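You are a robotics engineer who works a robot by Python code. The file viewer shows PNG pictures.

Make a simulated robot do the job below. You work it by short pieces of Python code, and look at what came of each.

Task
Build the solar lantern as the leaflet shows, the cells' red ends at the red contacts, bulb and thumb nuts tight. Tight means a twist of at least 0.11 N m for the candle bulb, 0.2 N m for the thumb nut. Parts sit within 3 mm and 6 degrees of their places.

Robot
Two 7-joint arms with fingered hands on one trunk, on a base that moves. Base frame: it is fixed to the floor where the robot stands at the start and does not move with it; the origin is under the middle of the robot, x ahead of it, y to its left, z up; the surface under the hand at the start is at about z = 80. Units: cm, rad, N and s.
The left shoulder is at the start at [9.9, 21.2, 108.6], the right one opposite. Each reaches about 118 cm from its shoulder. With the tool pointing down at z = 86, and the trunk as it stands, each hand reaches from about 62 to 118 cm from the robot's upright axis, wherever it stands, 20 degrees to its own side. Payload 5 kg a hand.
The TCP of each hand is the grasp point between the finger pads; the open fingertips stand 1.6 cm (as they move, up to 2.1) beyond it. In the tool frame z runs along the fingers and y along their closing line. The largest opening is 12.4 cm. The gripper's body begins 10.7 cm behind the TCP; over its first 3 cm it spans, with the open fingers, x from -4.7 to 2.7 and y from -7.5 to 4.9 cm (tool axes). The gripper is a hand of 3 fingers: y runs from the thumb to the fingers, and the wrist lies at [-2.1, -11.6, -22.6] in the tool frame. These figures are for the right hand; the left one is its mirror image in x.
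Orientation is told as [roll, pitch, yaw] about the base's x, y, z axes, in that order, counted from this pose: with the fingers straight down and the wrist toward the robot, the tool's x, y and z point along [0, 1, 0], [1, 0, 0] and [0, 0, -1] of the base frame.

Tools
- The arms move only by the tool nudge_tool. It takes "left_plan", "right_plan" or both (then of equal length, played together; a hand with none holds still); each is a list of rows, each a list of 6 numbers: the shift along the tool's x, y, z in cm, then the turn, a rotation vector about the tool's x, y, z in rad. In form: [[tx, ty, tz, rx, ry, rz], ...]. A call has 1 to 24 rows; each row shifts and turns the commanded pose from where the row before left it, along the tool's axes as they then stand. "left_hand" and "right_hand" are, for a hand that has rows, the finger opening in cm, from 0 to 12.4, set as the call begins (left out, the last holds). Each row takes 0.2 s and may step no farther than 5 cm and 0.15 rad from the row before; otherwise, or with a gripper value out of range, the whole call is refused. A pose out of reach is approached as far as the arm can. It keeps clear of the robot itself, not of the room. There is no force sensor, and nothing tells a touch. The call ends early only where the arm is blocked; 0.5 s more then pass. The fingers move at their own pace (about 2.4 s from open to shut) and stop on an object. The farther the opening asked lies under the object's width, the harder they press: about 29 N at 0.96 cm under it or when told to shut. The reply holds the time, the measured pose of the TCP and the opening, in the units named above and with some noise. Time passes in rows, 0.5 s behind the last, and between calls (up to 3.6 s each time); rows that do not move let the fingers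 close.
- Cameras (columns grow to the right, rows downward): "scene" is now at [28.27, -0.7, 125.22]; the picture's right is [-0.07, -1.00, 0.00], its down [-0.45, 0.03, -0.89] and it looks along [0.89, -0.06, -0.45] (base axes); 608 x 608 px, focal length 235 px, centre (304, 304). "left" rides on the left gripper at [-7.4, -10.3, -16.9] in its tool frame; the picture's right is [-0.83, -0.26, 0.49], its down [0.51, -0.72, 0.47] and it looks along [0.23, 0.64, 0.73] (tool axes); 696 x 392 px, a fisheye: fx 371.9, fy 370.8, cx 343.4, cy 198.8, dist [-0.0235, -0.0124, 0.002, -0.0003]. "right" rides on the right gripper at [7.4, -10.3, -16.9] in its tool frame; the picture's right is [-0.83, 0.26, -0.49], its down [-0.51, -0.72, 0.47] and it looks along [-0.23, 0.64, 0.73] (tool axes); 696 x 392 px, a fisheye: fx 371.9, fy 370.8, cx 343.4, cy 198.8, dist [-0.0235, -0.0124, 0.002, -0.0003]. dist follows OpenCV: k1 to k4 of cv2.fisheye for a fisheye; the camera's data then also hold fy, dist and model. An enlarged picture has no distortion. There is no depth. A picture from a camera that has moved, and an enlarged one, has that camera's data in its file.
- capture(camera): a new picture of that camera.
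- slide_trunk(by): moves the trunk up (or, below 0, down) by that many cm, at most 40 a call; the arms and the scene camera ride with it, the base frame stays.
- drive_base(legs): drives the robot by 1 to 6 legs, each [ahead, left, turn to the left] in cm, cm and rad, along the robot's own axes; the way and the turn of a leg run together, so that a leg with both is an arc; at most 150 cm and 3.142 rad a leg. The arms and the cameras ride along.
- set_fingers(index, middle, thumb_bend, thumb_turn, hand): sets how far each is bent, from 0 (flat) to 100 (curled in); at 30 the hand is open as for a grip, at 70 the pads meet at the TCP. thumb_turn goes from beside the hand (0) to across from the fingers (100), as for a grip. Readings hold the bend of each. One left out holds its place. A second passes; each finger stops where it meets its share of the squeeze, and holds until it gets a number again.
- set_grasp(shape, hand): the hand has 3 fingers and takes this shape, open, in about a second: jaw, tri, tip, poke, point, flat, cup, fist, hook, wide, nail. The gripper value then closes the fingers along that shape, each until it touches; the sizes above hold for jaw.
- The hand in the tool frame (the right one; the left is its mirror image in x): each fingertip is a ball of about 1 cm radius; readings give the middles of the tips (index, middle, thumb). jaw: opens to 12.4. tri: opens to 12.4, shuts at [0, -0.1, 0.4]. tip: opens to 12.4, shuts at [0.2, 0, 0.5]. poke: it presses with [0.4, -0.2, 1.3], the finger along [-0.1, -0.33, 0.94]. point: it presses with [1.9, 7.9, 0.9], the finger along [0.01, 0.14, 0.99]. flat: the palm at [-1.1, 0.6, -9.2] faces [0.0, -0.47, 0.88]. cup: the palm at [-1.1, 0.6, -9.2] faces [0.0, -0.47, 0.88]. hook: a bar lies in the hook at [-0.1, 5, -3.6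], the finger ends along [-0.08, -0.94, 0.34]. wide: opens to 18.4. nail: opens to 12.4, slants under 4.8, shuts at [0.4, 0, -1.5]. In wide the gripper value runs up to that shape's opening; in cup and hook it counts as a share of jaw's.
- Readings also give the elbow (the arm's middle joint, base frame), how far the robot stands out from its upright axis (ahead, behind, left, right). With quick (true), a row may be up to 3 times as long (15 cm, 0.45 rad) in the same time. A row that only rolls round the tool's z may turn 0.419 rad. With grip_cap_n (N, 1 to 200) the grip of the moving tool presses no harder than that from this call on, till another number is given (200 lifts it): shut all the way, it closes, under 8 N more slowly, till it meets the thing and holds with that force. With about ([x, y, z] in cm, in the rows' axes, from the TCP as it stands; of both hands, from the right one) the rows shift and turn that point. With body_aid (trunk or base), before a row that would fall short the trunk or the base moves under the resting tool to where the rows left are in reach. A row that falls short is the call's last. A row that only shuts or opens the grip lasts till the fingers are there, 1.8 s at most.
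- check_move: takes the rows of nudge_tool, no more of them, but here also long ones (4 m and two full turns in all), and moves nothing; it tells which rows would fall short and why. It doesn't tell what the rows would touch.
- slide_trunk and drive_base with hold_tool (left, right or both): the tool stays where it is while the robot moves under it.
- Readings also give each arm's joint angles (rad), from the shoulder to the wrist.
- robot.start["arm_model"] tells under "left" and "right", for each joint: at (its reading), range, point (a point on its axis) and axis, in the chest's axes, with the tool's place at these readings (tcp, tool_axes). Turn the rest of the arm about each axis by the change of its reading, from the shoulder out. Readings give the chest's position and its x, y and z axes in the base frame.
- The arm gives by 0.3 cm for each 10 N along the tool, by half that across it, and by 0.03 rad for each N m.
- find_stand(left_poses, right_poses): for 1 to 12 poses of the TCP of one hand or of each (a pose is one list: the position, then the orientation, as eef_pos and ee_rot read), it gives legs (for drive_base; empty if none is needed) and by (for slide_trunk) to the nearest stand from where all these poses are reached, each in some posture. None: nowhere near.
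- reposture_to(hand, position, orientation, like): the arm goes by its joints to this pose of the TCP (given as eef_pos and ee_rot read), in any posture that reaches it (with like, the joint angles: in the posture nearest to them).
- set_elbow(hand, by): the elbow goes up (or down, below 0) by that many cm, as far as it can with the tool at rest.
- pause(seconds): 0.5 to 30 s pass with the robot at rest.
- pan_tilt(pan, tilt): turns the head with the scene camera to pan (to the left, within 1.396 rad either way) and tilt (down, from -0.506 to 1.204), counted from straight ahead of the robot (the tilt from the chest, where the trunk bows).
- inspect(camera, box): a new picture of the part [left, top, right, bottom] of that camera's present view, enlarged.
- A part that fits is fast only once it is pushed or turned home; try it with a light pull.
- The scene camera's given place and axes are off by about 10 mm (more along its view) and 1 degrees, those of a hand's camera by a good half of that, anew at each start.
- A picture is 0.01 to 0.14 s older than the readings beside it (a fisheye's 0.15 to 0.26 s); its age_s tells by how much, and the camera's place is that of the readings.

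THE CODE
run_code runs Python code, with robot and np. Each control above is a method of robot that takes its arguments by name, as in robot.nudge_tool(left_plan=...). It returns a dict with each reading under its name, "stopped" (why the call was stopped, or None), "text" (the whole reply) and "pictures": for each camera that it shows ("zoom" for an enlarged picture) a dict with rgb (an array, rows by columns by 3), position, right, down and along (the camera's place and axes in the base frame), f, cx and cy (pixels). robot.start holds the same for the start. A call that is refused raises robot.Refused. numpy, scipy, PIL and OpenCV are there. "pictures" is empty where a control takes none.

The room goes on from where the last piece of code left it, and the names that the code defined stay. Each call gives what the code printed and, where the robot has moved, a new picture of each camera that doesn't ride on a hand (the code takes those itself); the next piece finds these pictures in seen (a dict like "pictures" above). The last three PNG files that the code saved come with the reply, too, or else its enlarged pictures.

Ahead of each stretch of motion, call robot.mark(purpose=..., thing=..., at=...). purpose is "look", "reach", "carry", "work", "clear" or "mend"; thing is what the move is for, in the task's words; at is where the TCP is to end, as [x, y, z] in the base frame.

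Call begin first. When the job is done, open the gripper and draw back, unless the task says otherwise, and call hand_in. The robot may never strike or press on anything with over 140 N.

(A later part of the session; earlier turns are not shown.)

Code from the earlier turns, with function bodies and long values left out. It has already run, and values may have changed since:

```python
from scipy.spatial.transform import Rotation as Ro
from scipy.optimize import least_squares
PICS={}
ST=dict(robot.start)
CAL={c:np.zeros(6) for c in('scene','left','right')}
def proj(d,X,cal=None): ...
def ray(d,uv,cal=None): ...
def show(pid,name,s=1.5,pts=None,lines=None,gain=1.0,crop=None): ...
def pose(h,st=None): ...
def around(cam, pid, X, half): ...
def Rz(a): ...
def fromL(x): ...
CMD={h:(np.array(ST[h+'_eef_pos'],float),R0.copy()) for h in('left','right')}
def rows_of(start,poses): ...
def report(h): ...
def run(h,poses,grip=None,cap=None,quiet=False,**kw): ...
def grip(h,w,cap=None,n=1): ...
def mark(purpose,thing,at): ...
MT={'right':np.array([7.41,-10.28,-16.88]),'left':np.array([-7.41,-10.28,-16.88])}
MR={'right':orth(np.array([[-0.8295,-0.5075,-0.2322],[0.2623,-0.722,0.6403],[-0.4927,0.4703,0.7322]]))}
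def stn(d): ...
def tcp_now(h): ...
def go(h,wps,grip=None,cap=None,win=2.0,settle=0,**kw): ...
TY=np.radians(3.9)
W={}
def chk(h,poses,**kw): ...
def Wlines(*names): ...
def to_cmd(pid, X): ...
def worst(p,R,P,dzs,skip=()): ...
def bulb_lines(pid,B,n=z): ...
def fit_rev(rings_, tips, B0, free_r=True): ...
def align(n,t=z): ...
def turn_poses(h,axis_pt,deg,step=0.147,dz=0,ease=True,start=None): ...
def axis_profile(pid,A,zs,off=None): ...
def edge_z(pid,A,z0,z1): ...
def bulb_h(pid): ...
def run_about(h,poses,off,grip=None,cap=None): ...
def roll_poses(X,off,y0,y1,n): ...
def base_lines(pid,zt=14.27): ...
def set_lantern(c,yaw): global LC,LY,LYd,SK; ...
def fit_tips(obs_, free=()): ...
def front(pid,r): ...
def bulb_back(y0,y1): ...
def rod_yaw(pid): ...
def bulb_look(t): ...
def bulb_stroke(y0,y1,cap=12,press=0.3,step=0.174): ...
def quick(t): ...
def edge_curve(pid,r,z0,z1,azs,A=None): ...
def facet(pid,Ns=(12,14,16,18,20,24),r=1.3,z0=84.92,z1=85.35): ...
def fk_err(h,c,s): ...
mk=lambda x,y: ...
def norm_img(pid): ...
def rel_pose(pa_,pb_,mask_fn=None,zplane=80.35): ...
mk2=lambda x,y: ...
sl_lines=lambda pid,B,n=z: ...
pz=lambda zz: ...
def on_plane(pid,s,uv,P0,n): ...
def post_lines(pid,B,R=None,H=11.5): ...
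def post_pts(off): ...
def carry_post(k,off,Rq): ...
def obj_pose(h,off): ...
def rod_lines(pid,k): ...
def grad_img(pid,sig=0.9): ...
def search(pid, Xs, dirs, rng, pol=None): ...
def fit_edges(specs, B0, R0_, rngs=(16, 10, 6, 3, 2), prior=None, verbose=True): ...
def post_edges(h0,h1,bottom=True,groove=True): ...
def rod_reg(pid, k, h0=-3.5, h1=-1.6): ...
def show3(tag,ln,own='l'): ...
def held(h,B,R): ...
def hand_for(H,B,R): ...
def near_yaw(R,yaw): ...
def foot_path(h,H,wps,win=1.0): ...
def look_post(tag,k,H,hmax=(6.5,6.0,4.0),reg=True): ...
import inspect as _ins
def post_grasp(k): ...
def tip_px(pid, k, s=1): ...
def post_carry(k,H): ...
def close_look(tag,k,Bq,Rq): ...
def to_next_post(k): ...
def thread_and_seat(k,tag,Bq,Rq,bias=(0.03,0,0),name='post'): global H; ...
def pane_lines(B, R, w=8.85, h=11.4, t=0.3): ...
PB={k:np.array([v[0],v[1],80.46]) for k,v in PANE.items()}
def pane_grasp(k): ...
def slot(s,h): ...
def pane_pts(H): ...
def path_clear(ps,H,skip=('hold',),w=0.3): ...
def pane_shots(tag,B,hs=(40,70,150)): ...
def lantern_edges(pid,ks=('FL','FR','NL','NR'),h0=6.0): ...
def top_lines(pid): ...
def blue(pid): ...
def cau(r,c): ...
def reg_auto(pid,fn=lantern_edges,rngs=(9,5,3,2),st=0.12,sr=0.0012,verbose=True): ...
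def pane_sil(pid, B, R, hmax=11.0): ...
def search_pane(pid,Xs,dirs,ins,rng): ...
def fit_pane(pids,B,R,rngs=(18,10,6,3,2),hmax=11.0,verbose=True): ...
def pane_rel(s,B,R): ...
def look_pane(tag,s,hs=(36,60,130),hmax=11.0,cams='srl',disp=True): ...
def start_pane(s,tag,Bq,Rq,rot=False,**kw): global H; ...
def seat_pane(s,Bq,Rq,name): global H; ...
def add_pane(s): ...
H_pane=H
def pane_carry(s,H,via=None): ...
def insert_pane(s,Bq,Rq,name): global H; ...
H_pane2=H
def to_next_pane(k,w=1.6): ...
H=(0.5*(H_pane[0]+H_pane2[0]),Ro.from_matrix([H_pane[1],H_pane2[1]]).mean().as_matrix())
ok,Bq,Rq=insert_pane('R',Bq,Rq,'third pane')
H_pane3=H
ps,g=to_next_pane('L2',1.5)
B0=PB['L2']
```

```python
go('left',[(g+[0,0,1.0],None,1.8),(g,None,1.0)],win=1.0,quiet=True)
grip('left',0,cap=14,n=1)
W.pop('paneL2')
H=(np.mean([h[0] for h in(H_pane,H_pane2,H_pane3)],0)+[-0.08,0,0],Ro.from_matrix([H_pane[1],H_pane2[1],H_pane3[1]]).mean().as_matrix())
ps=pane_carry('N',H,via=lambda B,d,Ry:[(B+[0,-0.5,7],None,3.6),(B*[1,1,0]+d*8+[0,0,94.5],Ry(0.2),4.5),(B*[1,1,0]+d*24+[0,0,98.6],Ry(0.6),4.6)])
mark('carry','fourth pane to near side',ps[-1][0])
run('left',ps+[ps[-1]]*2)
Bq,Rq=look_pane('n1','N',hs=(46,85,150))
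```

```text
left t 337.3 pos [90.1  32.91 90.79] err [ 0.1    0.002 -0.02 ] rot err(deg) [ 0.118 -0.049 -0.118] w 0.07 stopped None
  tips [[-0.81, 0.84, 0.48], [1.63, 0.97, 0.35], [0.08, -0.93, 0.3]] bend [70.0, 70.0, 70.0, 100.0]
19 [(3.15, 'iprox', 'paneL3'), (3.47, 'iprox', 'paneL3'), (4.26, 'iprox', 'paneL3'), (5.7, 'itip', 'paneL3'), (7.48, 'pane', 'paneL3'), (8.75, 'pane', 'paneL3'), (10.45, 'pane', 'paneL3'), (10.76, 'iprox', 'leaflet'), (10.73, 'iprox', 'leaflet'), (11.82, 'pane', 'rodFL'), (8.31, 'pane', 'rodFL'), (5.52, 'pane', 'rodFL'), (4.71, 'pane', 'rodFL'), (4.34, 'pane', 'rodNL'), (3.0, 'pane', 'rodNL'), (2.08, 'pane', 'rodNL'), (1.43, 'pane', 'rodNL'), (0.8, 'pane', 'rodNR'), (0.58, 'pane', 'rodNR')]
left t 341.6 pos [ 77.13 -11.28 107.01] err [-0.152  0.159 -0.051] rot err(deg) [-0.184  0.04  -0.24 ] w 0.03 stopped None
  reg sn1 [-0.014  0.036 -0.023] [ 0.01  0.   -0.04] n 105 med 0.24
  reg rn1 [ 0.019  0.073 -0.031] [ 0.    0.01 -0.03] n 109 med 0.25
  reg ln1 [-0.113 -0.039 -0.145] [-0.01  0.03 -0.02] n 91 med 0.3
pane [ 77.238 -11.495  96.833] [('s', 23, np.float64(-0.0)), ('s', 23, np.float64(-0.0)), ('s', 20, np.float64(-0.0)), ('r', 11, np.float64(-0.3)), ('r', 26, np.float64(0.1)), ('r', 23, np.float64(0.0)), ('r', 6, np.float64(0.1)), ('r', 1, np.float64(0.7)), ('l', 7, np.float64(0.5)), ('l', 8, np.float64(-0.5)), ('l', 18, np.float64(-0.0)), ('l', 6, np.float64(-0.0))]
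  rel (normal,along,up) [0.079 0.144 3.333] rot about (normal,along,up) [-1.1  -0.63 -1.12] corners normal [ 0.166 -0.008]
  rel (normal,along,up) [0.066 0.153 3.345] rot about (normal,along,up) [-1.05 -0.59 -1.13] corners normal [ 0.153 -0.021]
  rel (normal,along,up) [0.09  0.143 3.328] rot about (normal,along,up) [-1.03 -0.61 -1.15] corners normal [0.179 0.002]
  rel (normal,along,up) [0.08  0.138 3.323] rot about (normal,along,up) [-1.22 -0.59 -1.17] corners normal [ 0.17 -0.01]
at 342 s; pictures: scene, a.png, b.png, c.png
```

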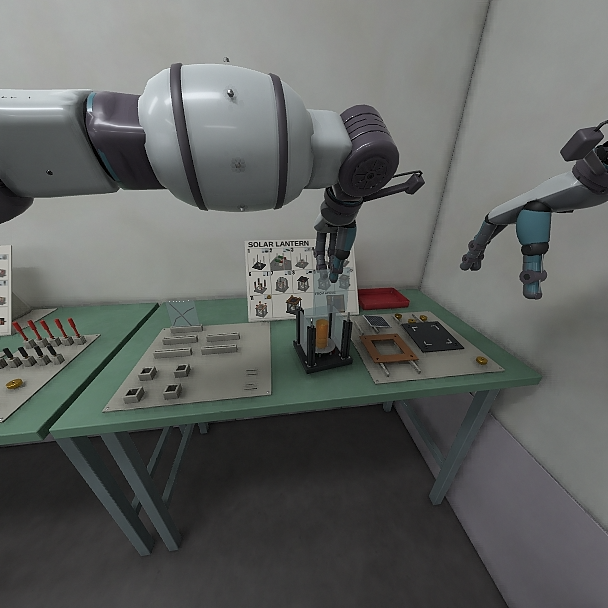

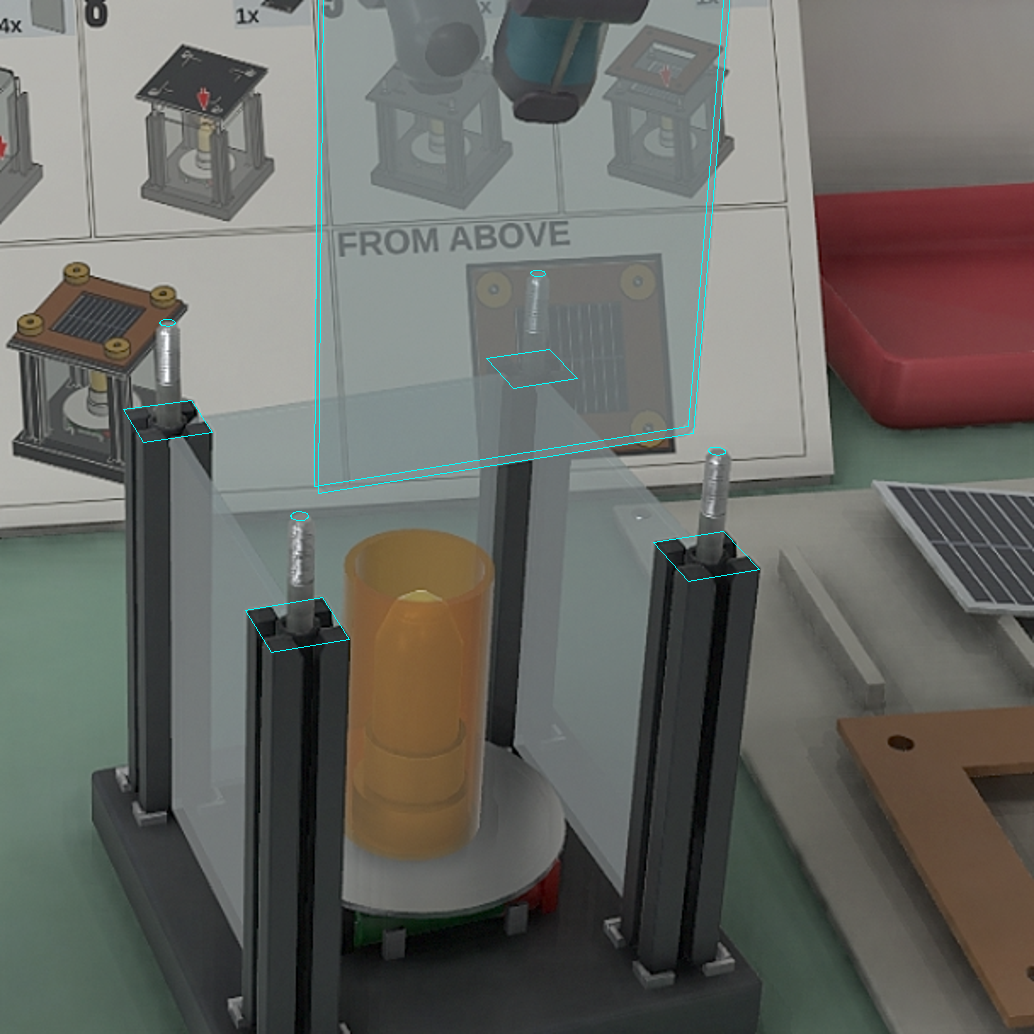

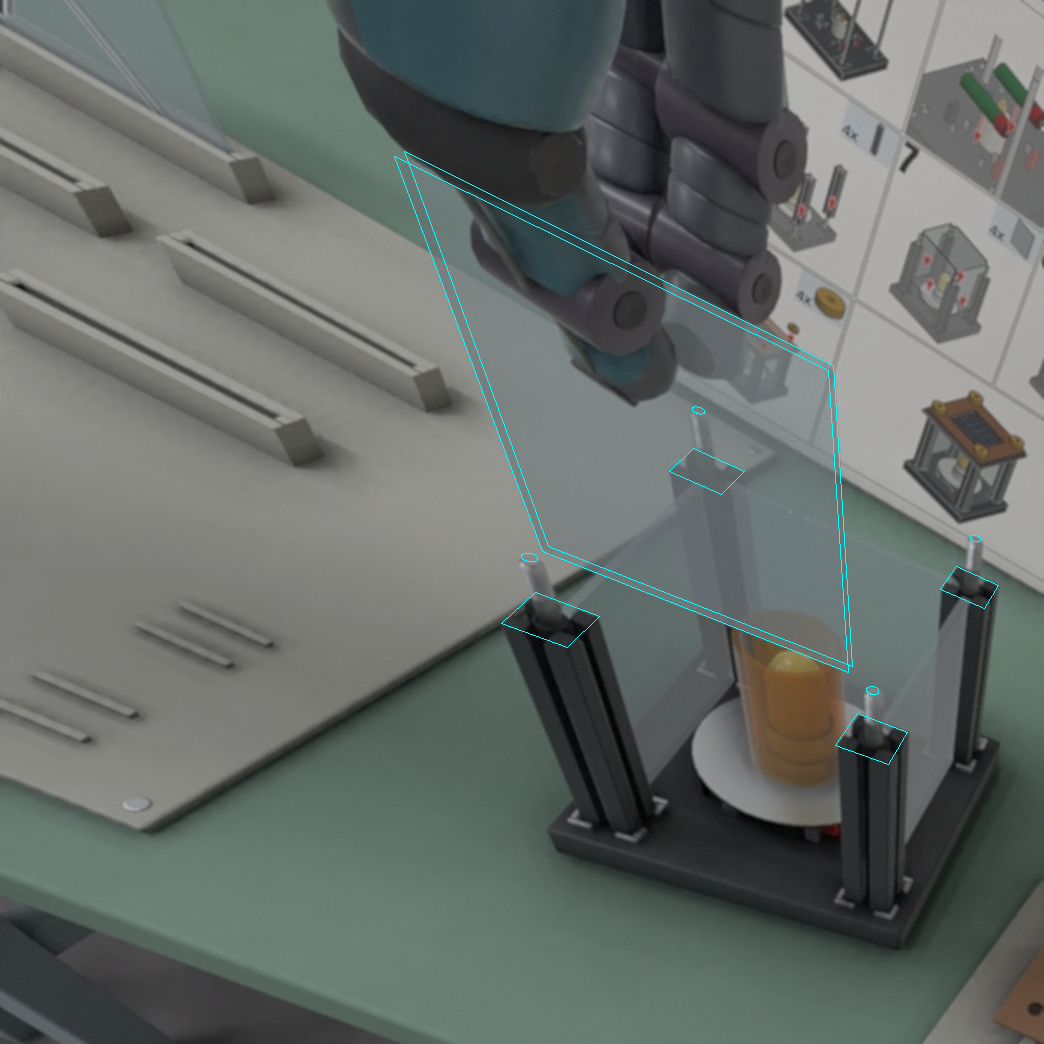

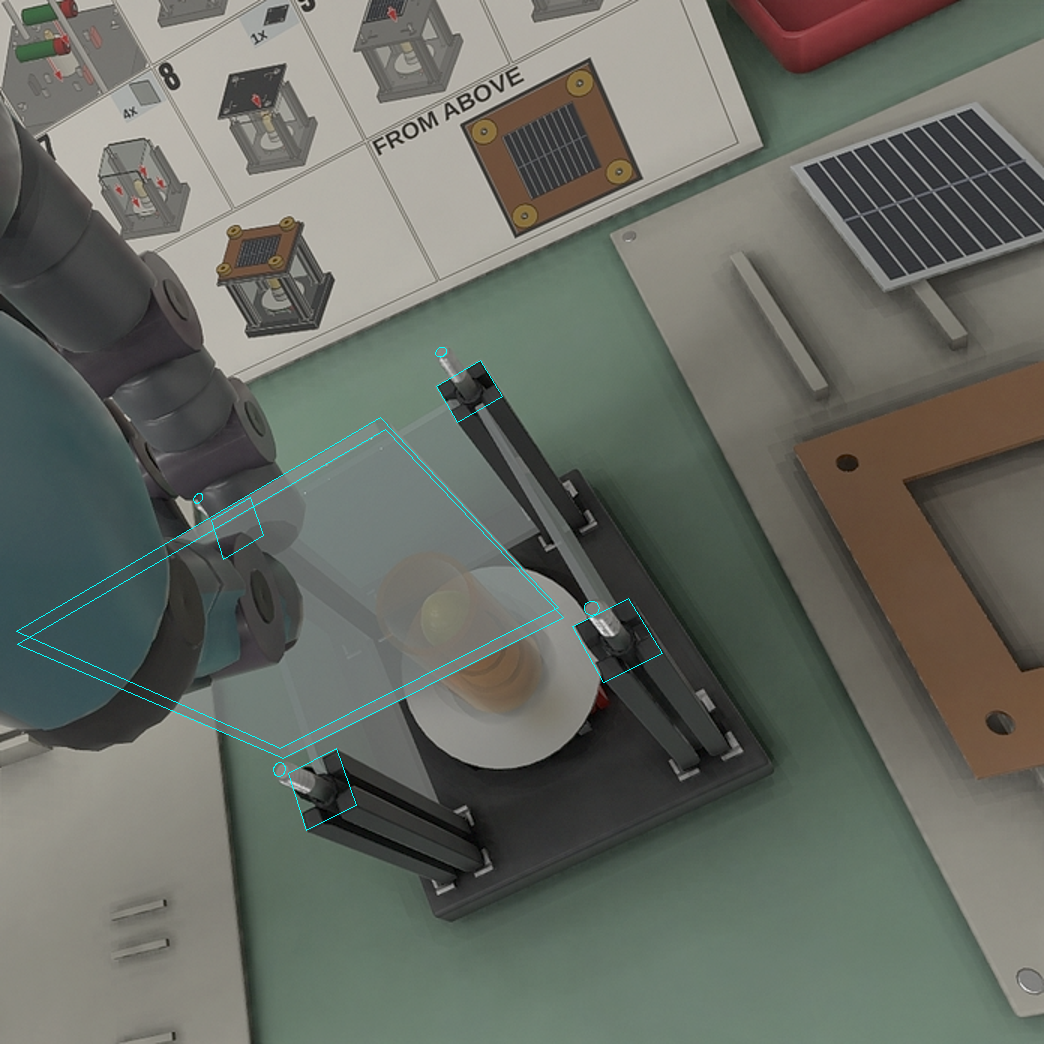

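```python
around('left','lx_panel',[97,-31,81.5],48); around('left','lx_frame2',[82.4,-30.4,81.9],70); around('left','lx_nuts',[99,-46,81.5],40)
ok,Bq,Rq=insert_pane('N',Bq,Rq,'fourth pane')
```

```text
dev left [ 77.288 -11.683 103.989] off [-0.109  0.076 -0.137] [ 0.164 -0.01  -0.034]
  reg sn1 [ 0.005  0.033 -0.027] [ 0.03  0.01 -0.05] n 97 med 0.26
  reg rn1 [ 0.015  0.061 -0.057] [ 0.01  0.01 -0.05] n 81 med 0.26
  reg ln1 [ 0.018 -0.002 -0.034] [-0.01 -0.   -0.02] n 85 med 0.36
pane [ 77.273 -11.609  93.829] [('s', 25, np.float64(-0.0)), ('s', 18, np.float64(-0.0)), ('s', 21, np.float64(0.0)), ('s', 1, np.float64(-0.0)), ('r', 3, np.float64(-0.2)), ('r', 25, np.float64(0.0)), ('r', 18, np.float64(-0.2)), ('r', 6, np.float64(0.2)), ('l', 11, np.float64(0.7)), ('l', 10, np.float64(-0.5)), ('l', 18, np.float64(0.3))]
  rel (normal,along,up) [0.086 0.024 0.329] rot about (normal,along,up) [ 0.2  -0.07  0.27] corners normal [0.065 0.106]
  rel (normal,along,up) [0.098 0.027 0.323] rot about (normal,along,up) [ 0.24 -0.15  0.35] corners normal [0.071 0.125]
  rel (normal,along,up) [0.091 0.035 0.309] rot about (normal,along,up) [0.41 0.14 0.18] corners normal [0.078 0.105]
  rel (normal,along,up) [ 0.046 -0.012  0.417] rot about (normal,along,up) [ 0.21 -0.25  0.05] corners normal [0.042 0.05 ]
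  rel (normal,along,up) [0.086 0.024 0.329] rot about (normal,along,up) [ 0.2  -0.07  0.27] corners normal [0.065 0.106]
  dev left [ 77.184 -11.662 102.902] off [-0.135  0.14  -0.195] [ 0.028 -0.059 -0.106]
  reg sn1 [-0.014  0.04  -0.027] [ 0.02  0.   -0.05] n 99 med 0.25
  reg rn1 [ 0.     0.06  -0.052] [ 0.01  0.01 -0.04] n 76 med 0.25
  reg ln1 [ 0.006  0.015 -0.004] [-0.    0.   -0.04] n 90 med 0.42
pane [ 77.154 -11.6    92.792] [('s', 24, np.float64(-0.0)), ('s', 15, np.float64(-0.2)), ('s', 18, np.float64(-0.0)), ('s', 4, np.float64(0.0)), ('s', 1, np.float64(0.1)), ('r', 23, np.float64(-0.0)), ('r', 22, np.float64(0.0)), ('r', 6, np.float64(0.0)), ('l', 9, np.float64(0.5)), ('l', 7, np.float64(-0.8)), ('l', 19, np.float64(0.0)), ('l', 2, np.float64(-0.1))]
  rel (normal,along,up) [-0.028  0.061 -0.708] rot about (normal,along,up) [ 0.28 -0.1   0.12] corners normal [-0.037 -0.019]
  rel (normal,along,up) [-0.029  0.066 -0.707] rot about (normal,along,up) [ 0.31 -0.11  0.12] corners normal [-0.039 -0.02 ]
  rel (normal,along,up) [-0.021  0.06  -0.718] rot about (normal,along,up) [0.39 0.09 0.09] corners normal [-0.028 -0.015]
  rel (normal,along,up) [-0.03   0.036 -0.713] rot about (normal,along,up) [ 0.11 -0.11  0.08] corners normal [-0.036 -0.024]
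  rel (normal,along,up) [-0.028  0.061 -0.708] rot about (normal,along,up) [ 0.28 -0.1   0.12] corners normal [-0.037 -0.019]
[('itip', (1.08, 'sleeveL')), ('idist', (1.15, 'sleeveL')), ('mid', (1.24, 'sleeveL'))] [('itip', (0.29, 'sleeveL')), ('idist', (0.46, 'sleeveL')), ('mid', (0.52, 'sleeveL'))]
left t 347.3 pos [ 77.27 -11.62  92.22] err [-0.097  0.182  0.034] rot err(deg) [ 0.023 -0.15   0.003] w 0.05 stopped None
  dev left [ 77.343 -11.643  92.141] off [-0.024  0.159 -0.045] [-0.04  -0.106  0.1  ]
at 347 s; pictures: scene, a.png, b.png, c.png
```

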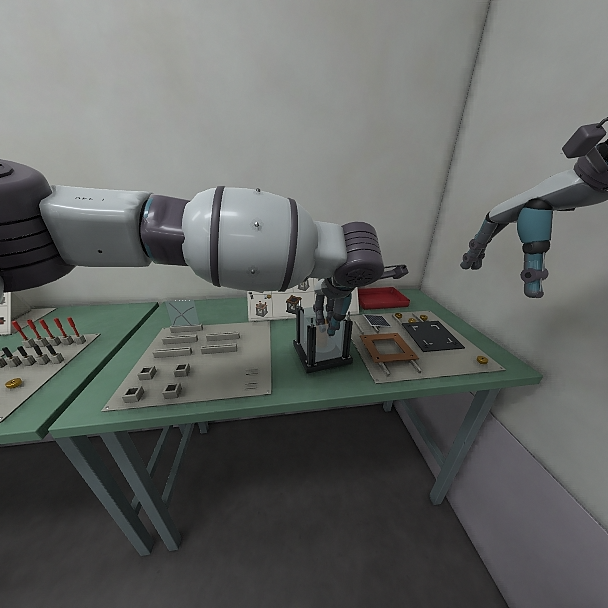

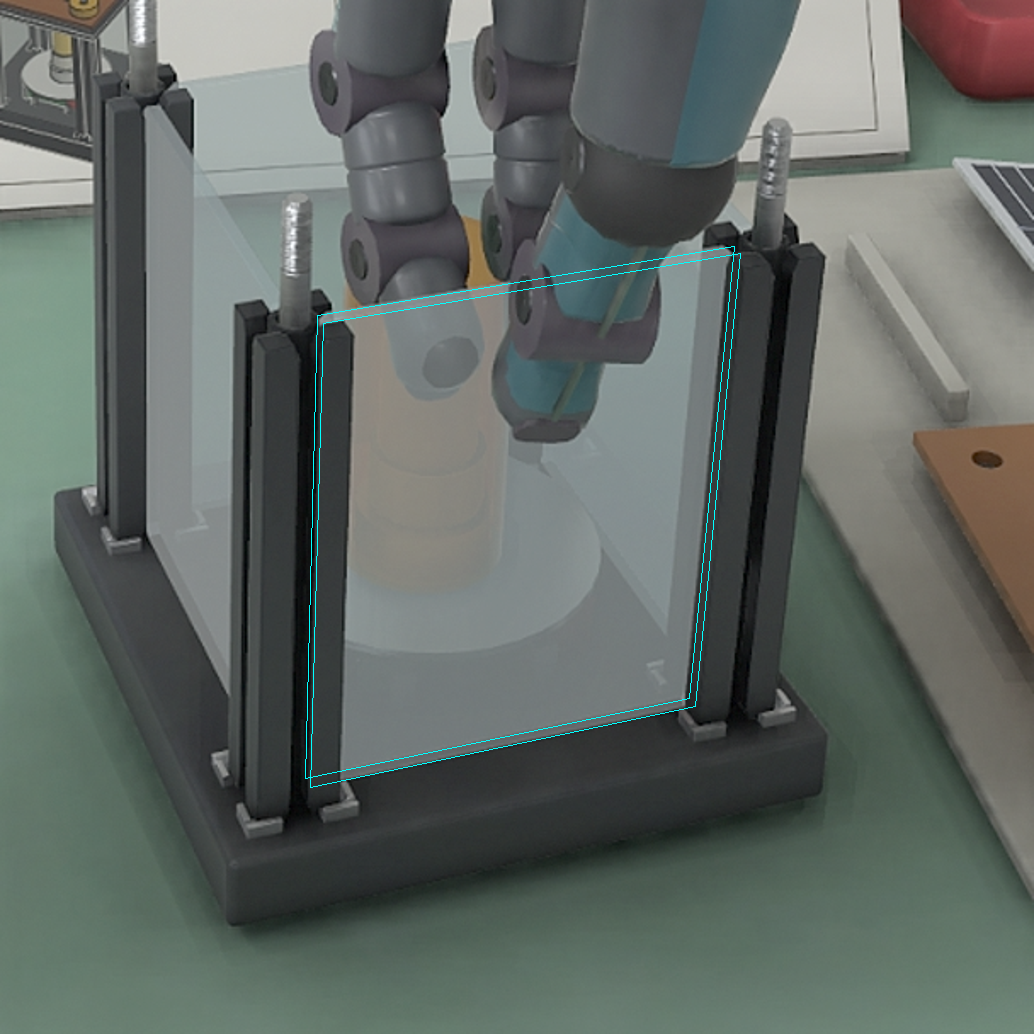

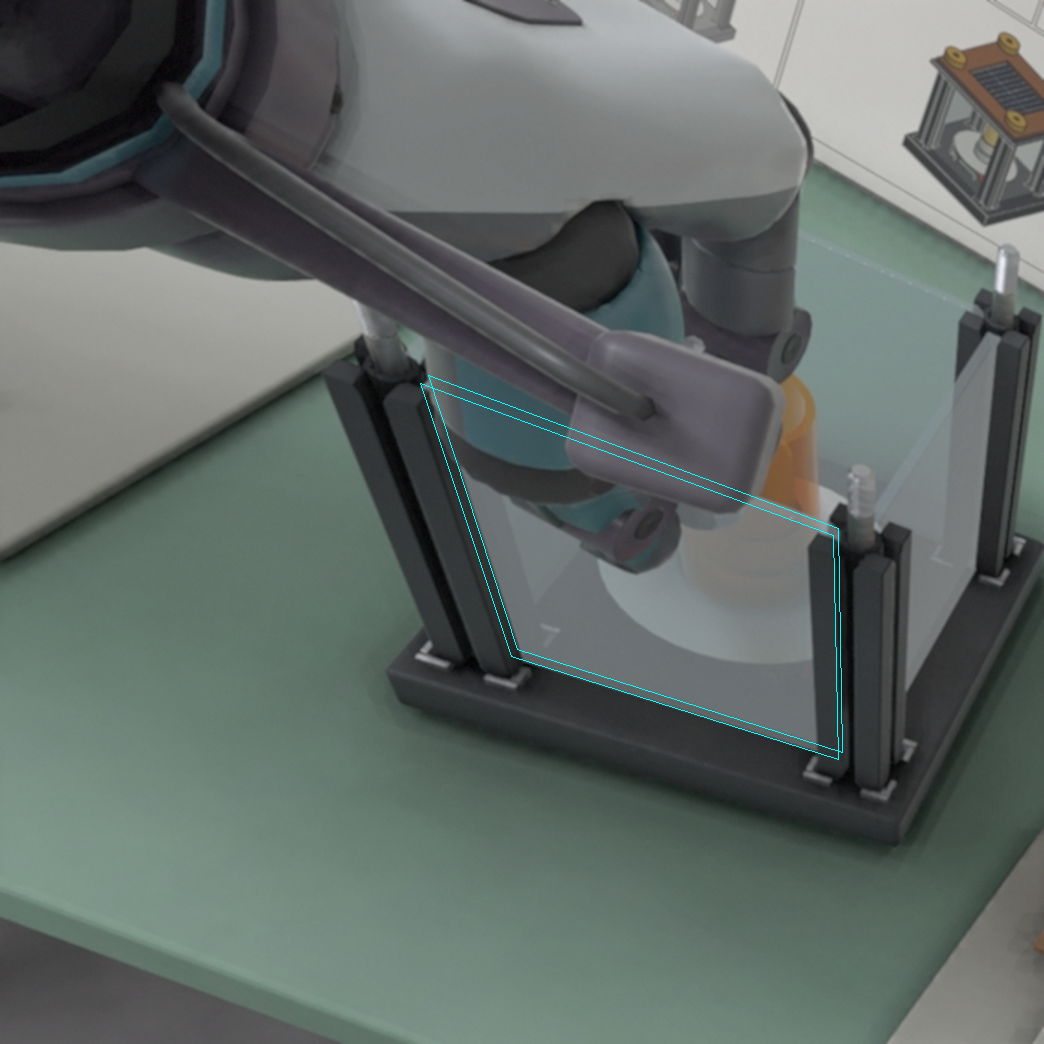

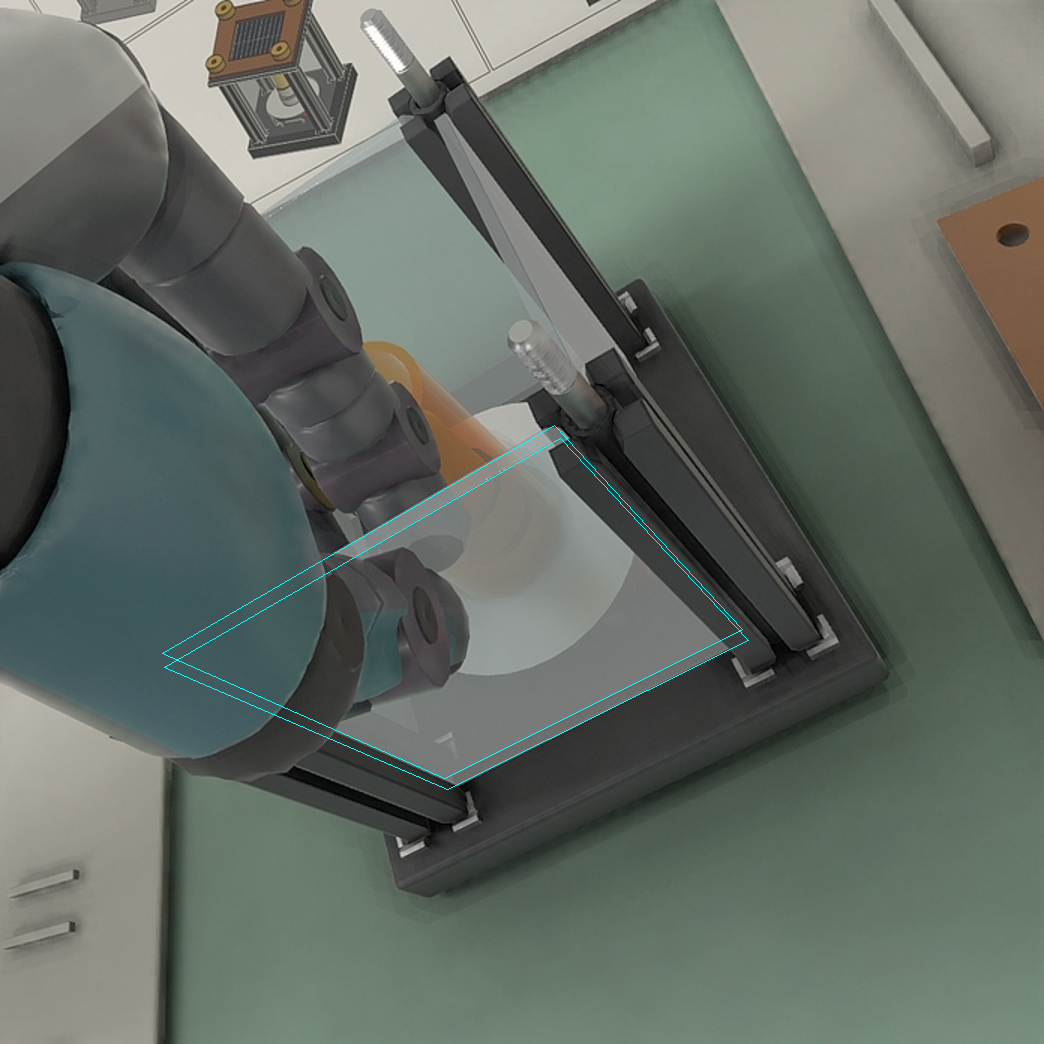

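```python
add_pane('N')
show('lx_roof','a.png',s=1.5,gain=1.6); show('ly_roof','b.png',s=1.5,gain=1.6)
around('right','rx_roof',[87.8,-47.2,81.9],70); show('rx_roof','c.png',s=1.5,gain=1.6)
around('scene','sx_roof',[87.8,-47.2,81.9],38)
print(ST['left_joints'],ST['right_joints'],[k for k in ST if k!='arm_model'])
```

```text
Traceback (most recent call last):
  File "code200", line 5, in <module>
    print(ST['left_joints'],ST['right_joints'],[k for k in ST if k!='arm_model'])
          ~~^^^^^^^^^^^^^^^
KeyError: 'left_joints'
at 347 s; pictures: a.png, b.png, c.png
```

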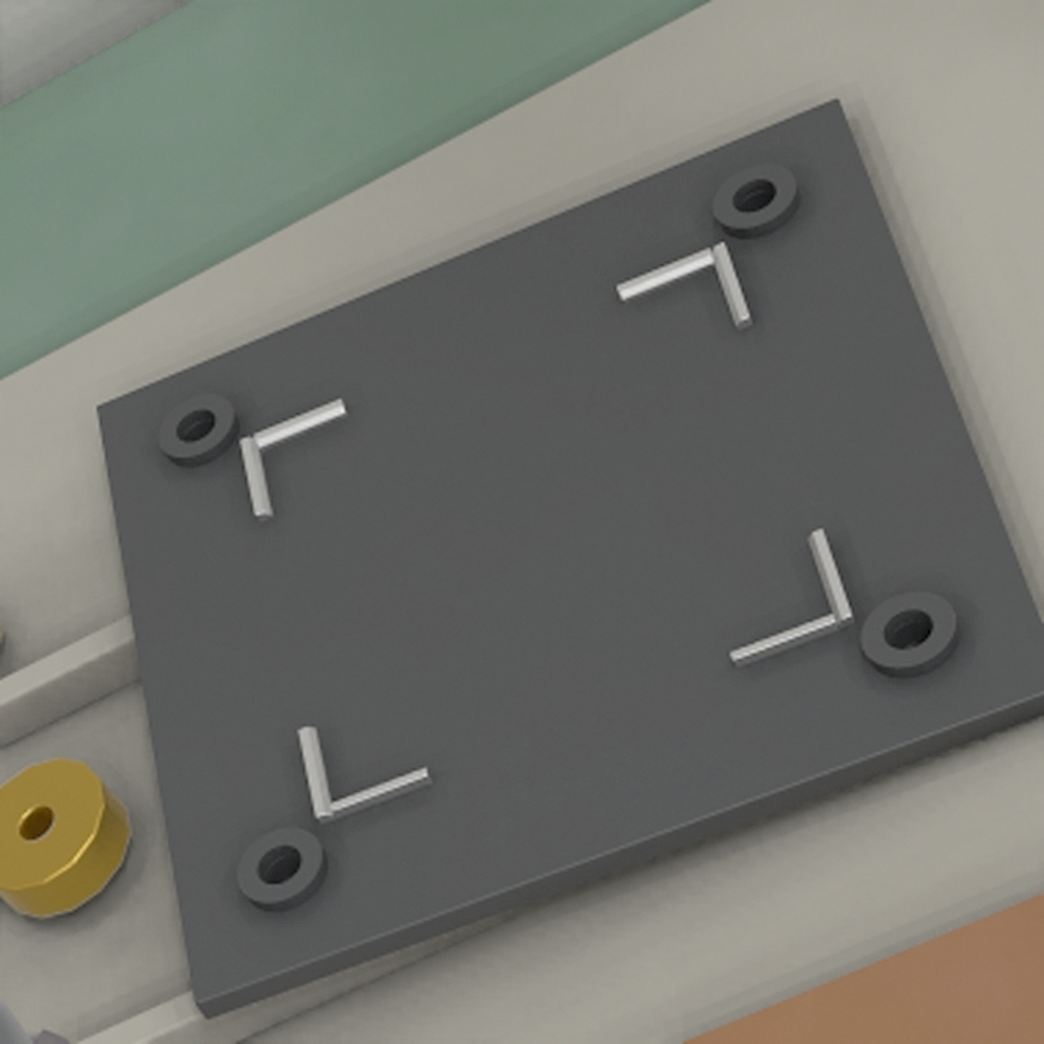

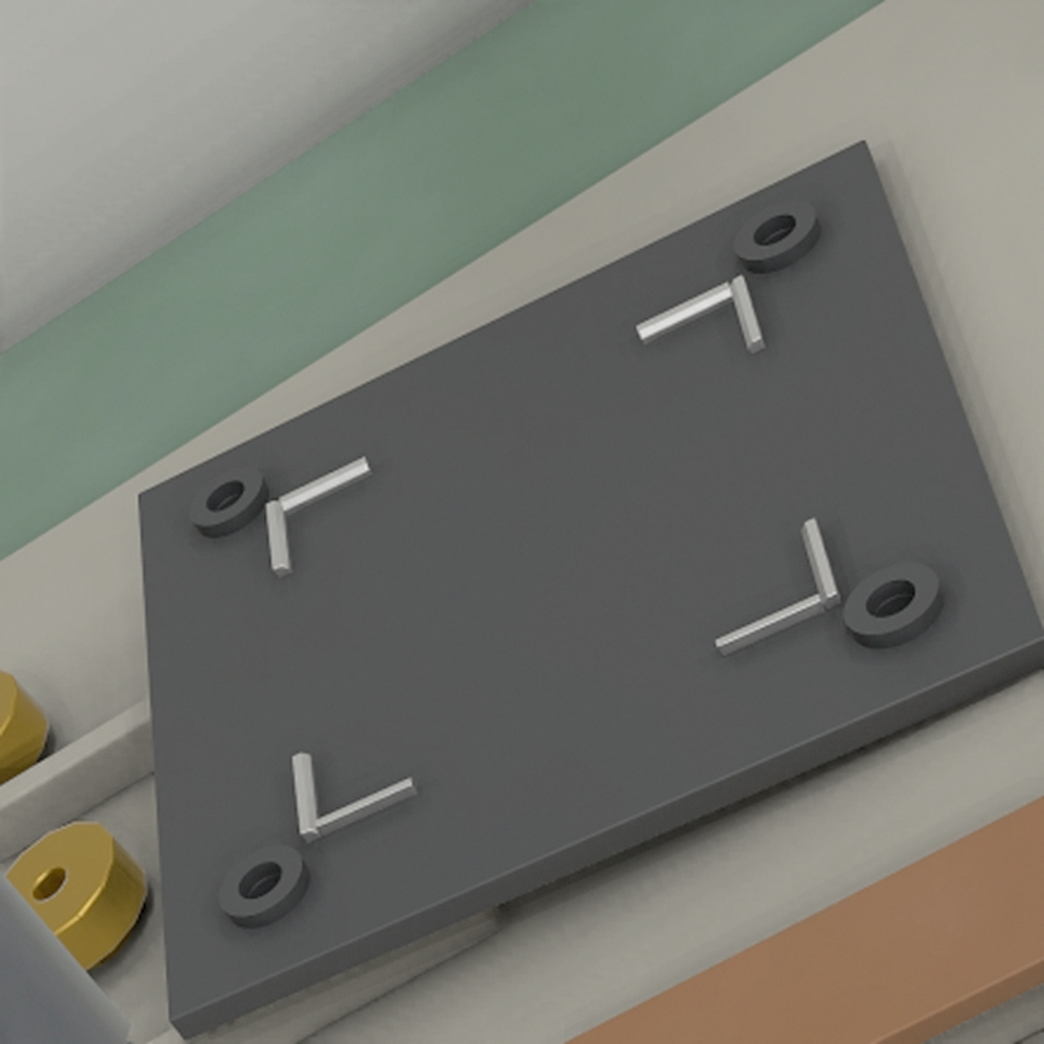

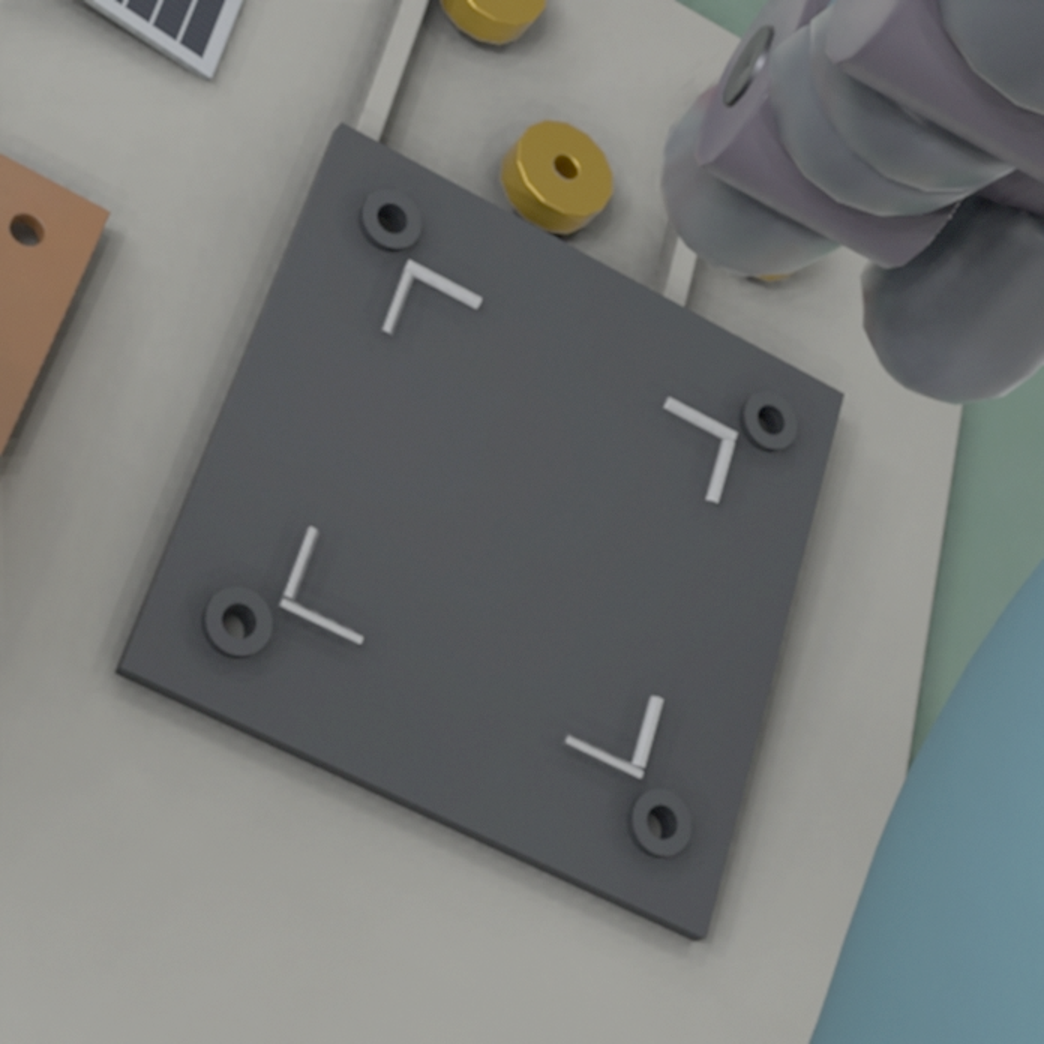

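```python
print([k for k in ST if k!='arm_model'])
SG={'FL':(1,1),'FR':(1,-1),'NR':(-1,-1),'NL':(-1,1)}
ob={'lx_roof':dict(c={'FL':(201,1002),'FR':(98,407),'NR':(837,99)},h={'FL':(279,864),'FR':(196,426),'NR':(755,196),'NL':(908,629)},b={'FL':(210,1018)}),
    'ly_roof':dict(c={'FL':(173,1019),'FR':(139,495),'NR':(864,141)},h={'FL':(260,881),'FR':(225,497),'NR':(774,229),'NL':(890,598)},b={'FL':(185,1040)}),
    'rx_roof':dict(c={'FL':(341,123),'FR':(843,395),'NR':(704,934),'NL':(117,668)},h={'FL':(391,217),'FR':(770,420),'NR':(661,821),'NL':(238,620)},b={})}
def fit_plate(ob,x0,hole=5.0,sig=0.08):
    pids=list(ob)
    def f(x):
        C=x[:3]; R=Ro.from_rotvec(x[3:6]).as_matrix(); a,hb,t=x[6:9]; out=[]
        for j,pid in enumerate(pids):
            cal=dict(CAL); key=stn(PICS[pid]); cal[key]=CAL.get(key,np.zeros(6))+np.r_[x[9+3*j:12+3*j],0,0,0]; out+=list(x[9+3*j:12+3*j]/sig)
            for kind,D in ob[pid].items():
                for k,uv in D.items():
                    s=np.array(SG[k]); X={'c':np.r_[s*a,0],'h':np.r_[s*hole,hb],'b':np.r_[s*a,-t]}[kind]
                    out+=list(proj(pid,C+R@X,cal)*1.5-uv)
        return np.r_[out,(x[6:9]-x0[6:9])*0.3]
    q=least_squares(f,np.r_[x0,np.zeros(3*len(pids))]); print(np.round(q.x,3),'rms',np.sqrt(np.mean(q.fun**2)).round(2)); return q.x
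xr=fit_plate(ob,np.array([87.8,-47.2,81.7,0,-0.1,0.07,6.4,0.3,0.5]))
RC=xr[:3]; RR=Ro.from_rotvec(xr[3:6]).as_matrix(); ra=xr[6]; print(RR,np.degrees(np.arctan2(RR[1,0],RR[0,0])))
for k,s in SG.items(): print(k,RC+RR@[s[0]*ra,s[1]*ra,0],RC+RR@[s[0]*ra,s[1]*ra,-xr[8]])
show('sx_roof','a.png',s=1.7,gain=1.5)
show('lx_frame','b.png',s=1.5,gain=1.3); show('ly_frame','c.png',s=1.5,gain=1.3)
```

```text
['stopped', 'text', 'time_s', 'left_eef_pos', 'left_ee_rot', 'left_width', 'left_shape', 'left_bend', 'left_fingertips', 'left_joint angles', 'left_elbow', 'right_eef_pos', 'right_ee_rot', 'right_width', 'right_shape', 'right_bend', 'right_fingertips', 'right_joint angles', 'right_elbow', 'trunk travel left (down, up)', 'robot x, y, heading', 'stands out', 'chest position', 'chest axes', 'head pan, tilt', 'pictures', "left joints allow a turn about the tool's z of", 'taken']
[ 87.526 -47.16   81.779   0.001  -0.112   0.067   6.763   0.318   0.43    0.132   0.068   0.034  -0.094  -0.014   0.049  -0.039  -0.054  -0.082] rms 1.28
[[ 0.991 -0.067 -0.112]
 [ 0.067  0.998 -0.005]
 [ 0.112 -0.003  0.994]] 3.842149210179531
FL [ 93.78  -39.962  82.519] [ 93.828 -39.96   82.093]
FR [ 94.683 -53.458  82.554] [ 94.731 -53.456  82.128]
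NR [ 81.272 -54.359  81.039] [ 81.32  -54.357  80.613]
NL [ 80.37  -40.863  81.004] [ 80.418 -40.861  80.578]
at 347 s; pictures: a.png, b.png, c.png
```

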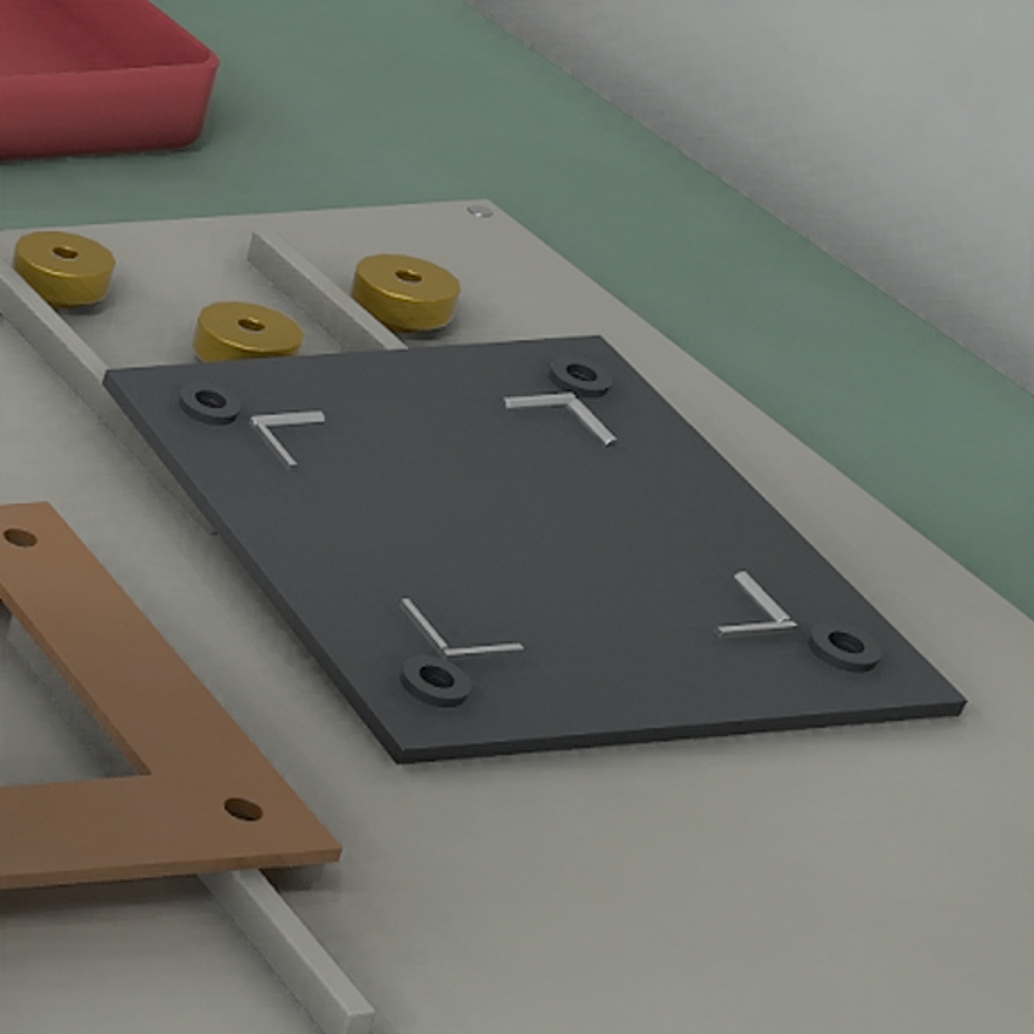

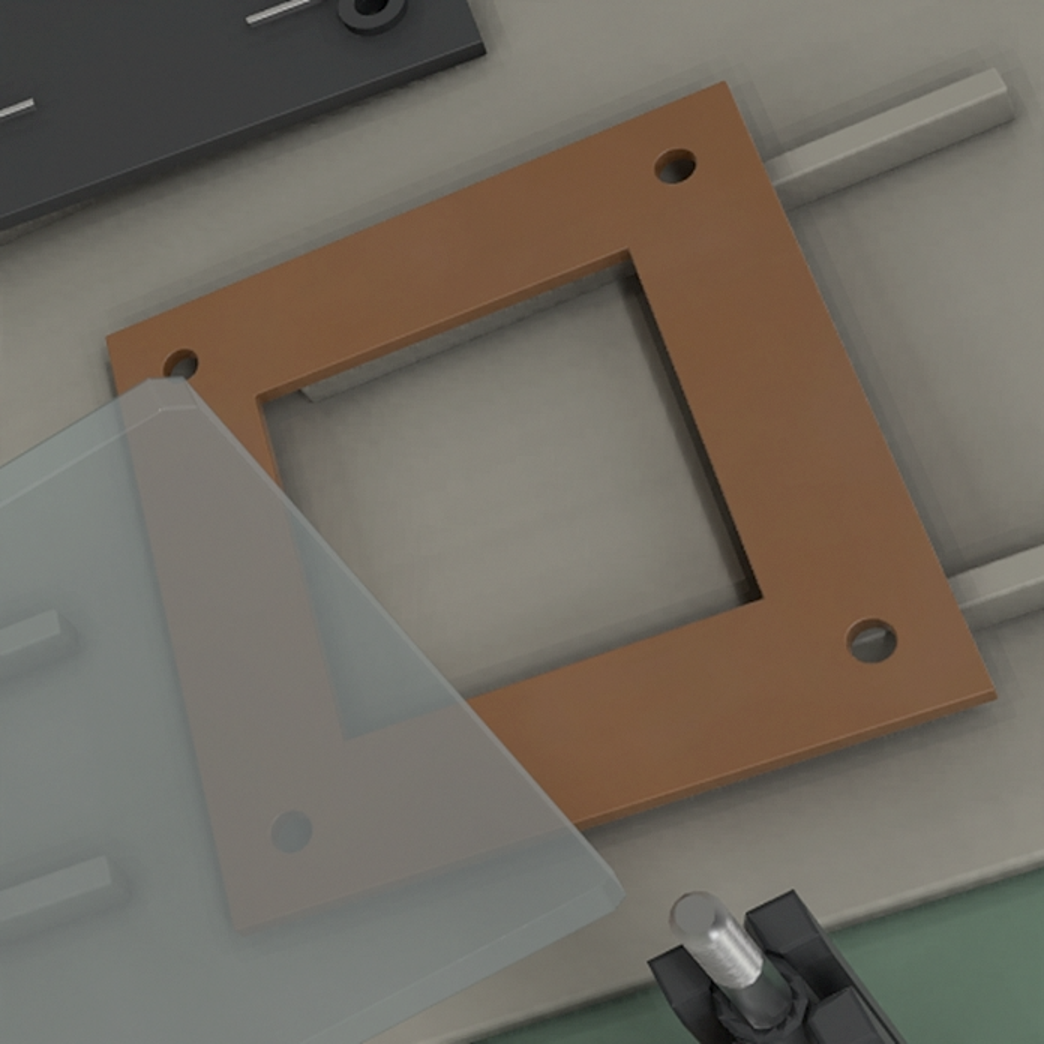

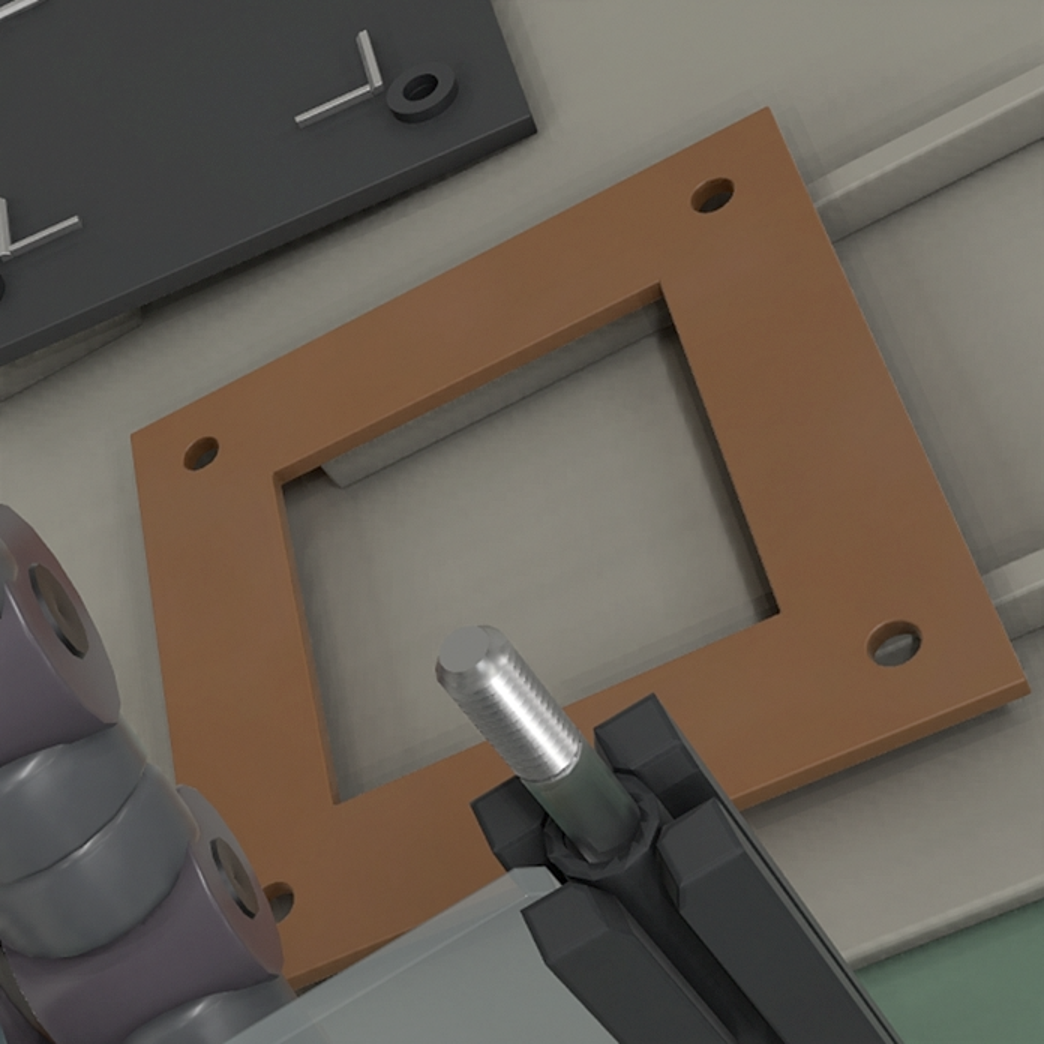

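```python
print(ST['stands out'],ST['right_elbow'],ST['right_joint angles'],ST['right_fingertips'],ST['right_width'],ST['chest position'],ST['trunk travel left (down, up)'])
# room corner from two pictures taken earlier
def vplane(pid,uvs,s):
    out=[]
    for uv in uvs:
        o,v=ray(pid,np.array(uv,float)/s); out.append(np.arctan2(v[1],v[0]))
    return o,np.mean(out),np.degrees(out)
o1,a1,d1=vplane('s0',[(735,5),(690,195),(640,400)],1.5); o2,a2,d2=vplane('r0',[(895,8),(820,76),(745,142)],1.5); print(d1,d2)
t=np.linalg.solve(np.array([[np.cos(a1),-np.cos(a2)],[np.sin(a1),-np.sin(a2)]]),(o2-o1)[:2]); print('corner',o1[:2]+t[0]*np.array([np.cos(a1),np.sin(a1)]))
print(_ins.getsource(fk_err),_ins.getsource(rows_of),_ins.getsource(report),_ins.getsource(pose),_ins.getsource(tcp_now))
print(robot.start['arm_model']['right'])
print(MT,MR,CAL['right'],CAL['left'],CAL['scene'])
```

```text
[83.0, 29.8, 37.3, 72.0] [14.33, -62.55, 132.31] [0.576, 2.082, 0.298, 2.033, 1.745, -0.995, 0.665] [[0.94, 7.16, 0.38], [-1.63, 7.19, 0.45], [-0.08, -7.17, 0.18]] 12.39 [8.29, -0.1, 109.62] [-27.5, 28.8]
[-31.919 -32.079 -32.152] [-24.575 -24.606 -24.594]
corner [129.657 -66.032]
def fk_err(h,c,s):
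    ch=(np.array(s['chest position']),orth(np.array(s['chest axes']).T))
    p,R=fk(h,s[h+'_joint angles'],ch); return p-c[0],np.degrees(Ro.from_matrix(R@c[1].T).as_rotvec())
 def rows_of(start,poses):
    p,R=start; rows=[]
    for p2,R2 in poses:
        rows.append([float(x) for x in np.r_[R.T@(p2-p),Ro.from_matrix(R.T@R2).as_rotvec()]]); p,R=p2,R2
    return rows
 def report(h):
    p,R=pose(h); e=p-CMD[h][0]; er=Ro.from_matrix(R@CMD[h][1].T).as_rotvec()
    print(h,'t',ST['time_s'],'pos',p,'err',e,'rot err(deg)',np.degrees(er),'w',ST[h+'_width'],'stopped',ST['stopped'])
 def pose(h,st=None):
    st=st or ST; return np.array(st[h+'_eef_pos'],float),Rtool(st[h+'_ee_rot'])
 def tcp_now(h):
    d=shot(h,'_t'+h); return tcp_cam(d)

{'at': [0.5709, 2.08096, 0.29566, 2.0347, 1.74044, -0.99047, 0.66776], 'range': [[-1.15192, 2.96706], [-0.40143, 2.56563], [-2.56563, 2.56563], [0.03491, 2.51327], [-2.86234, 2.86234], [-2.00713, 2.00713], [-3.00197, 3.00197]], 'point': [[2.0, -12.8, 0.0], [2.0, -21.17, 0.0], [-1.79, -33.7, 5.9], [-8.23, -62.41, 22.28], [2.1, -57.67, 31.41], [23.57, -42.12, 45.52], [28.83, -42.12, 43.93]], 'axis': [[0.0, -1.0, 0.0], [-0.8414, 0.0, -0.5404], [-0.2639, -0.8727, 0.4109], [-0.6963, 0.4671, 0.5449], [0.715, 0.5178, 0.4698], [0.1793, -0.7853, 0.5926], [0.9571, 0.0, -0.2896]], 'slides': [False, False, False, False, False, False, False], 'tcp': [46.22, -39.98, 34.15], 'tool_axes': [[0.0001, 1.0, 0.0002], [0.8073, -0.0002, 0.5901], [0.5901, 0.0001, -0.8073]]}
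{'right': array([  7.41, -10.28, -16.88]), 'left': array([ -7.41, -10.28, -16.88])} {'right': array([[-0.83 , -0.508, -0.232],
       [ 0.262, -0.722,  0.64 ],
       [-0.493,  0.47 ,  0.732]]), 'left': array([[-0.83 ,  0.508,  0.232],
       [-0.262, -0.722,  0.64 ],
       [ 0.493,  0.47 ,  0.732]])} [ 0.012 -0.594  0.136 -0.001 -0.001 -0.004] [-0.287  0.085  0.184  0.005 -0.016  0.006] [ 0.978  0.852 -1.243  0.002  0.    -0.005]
at 347 s; pictures: none, as the robot has not moved
```

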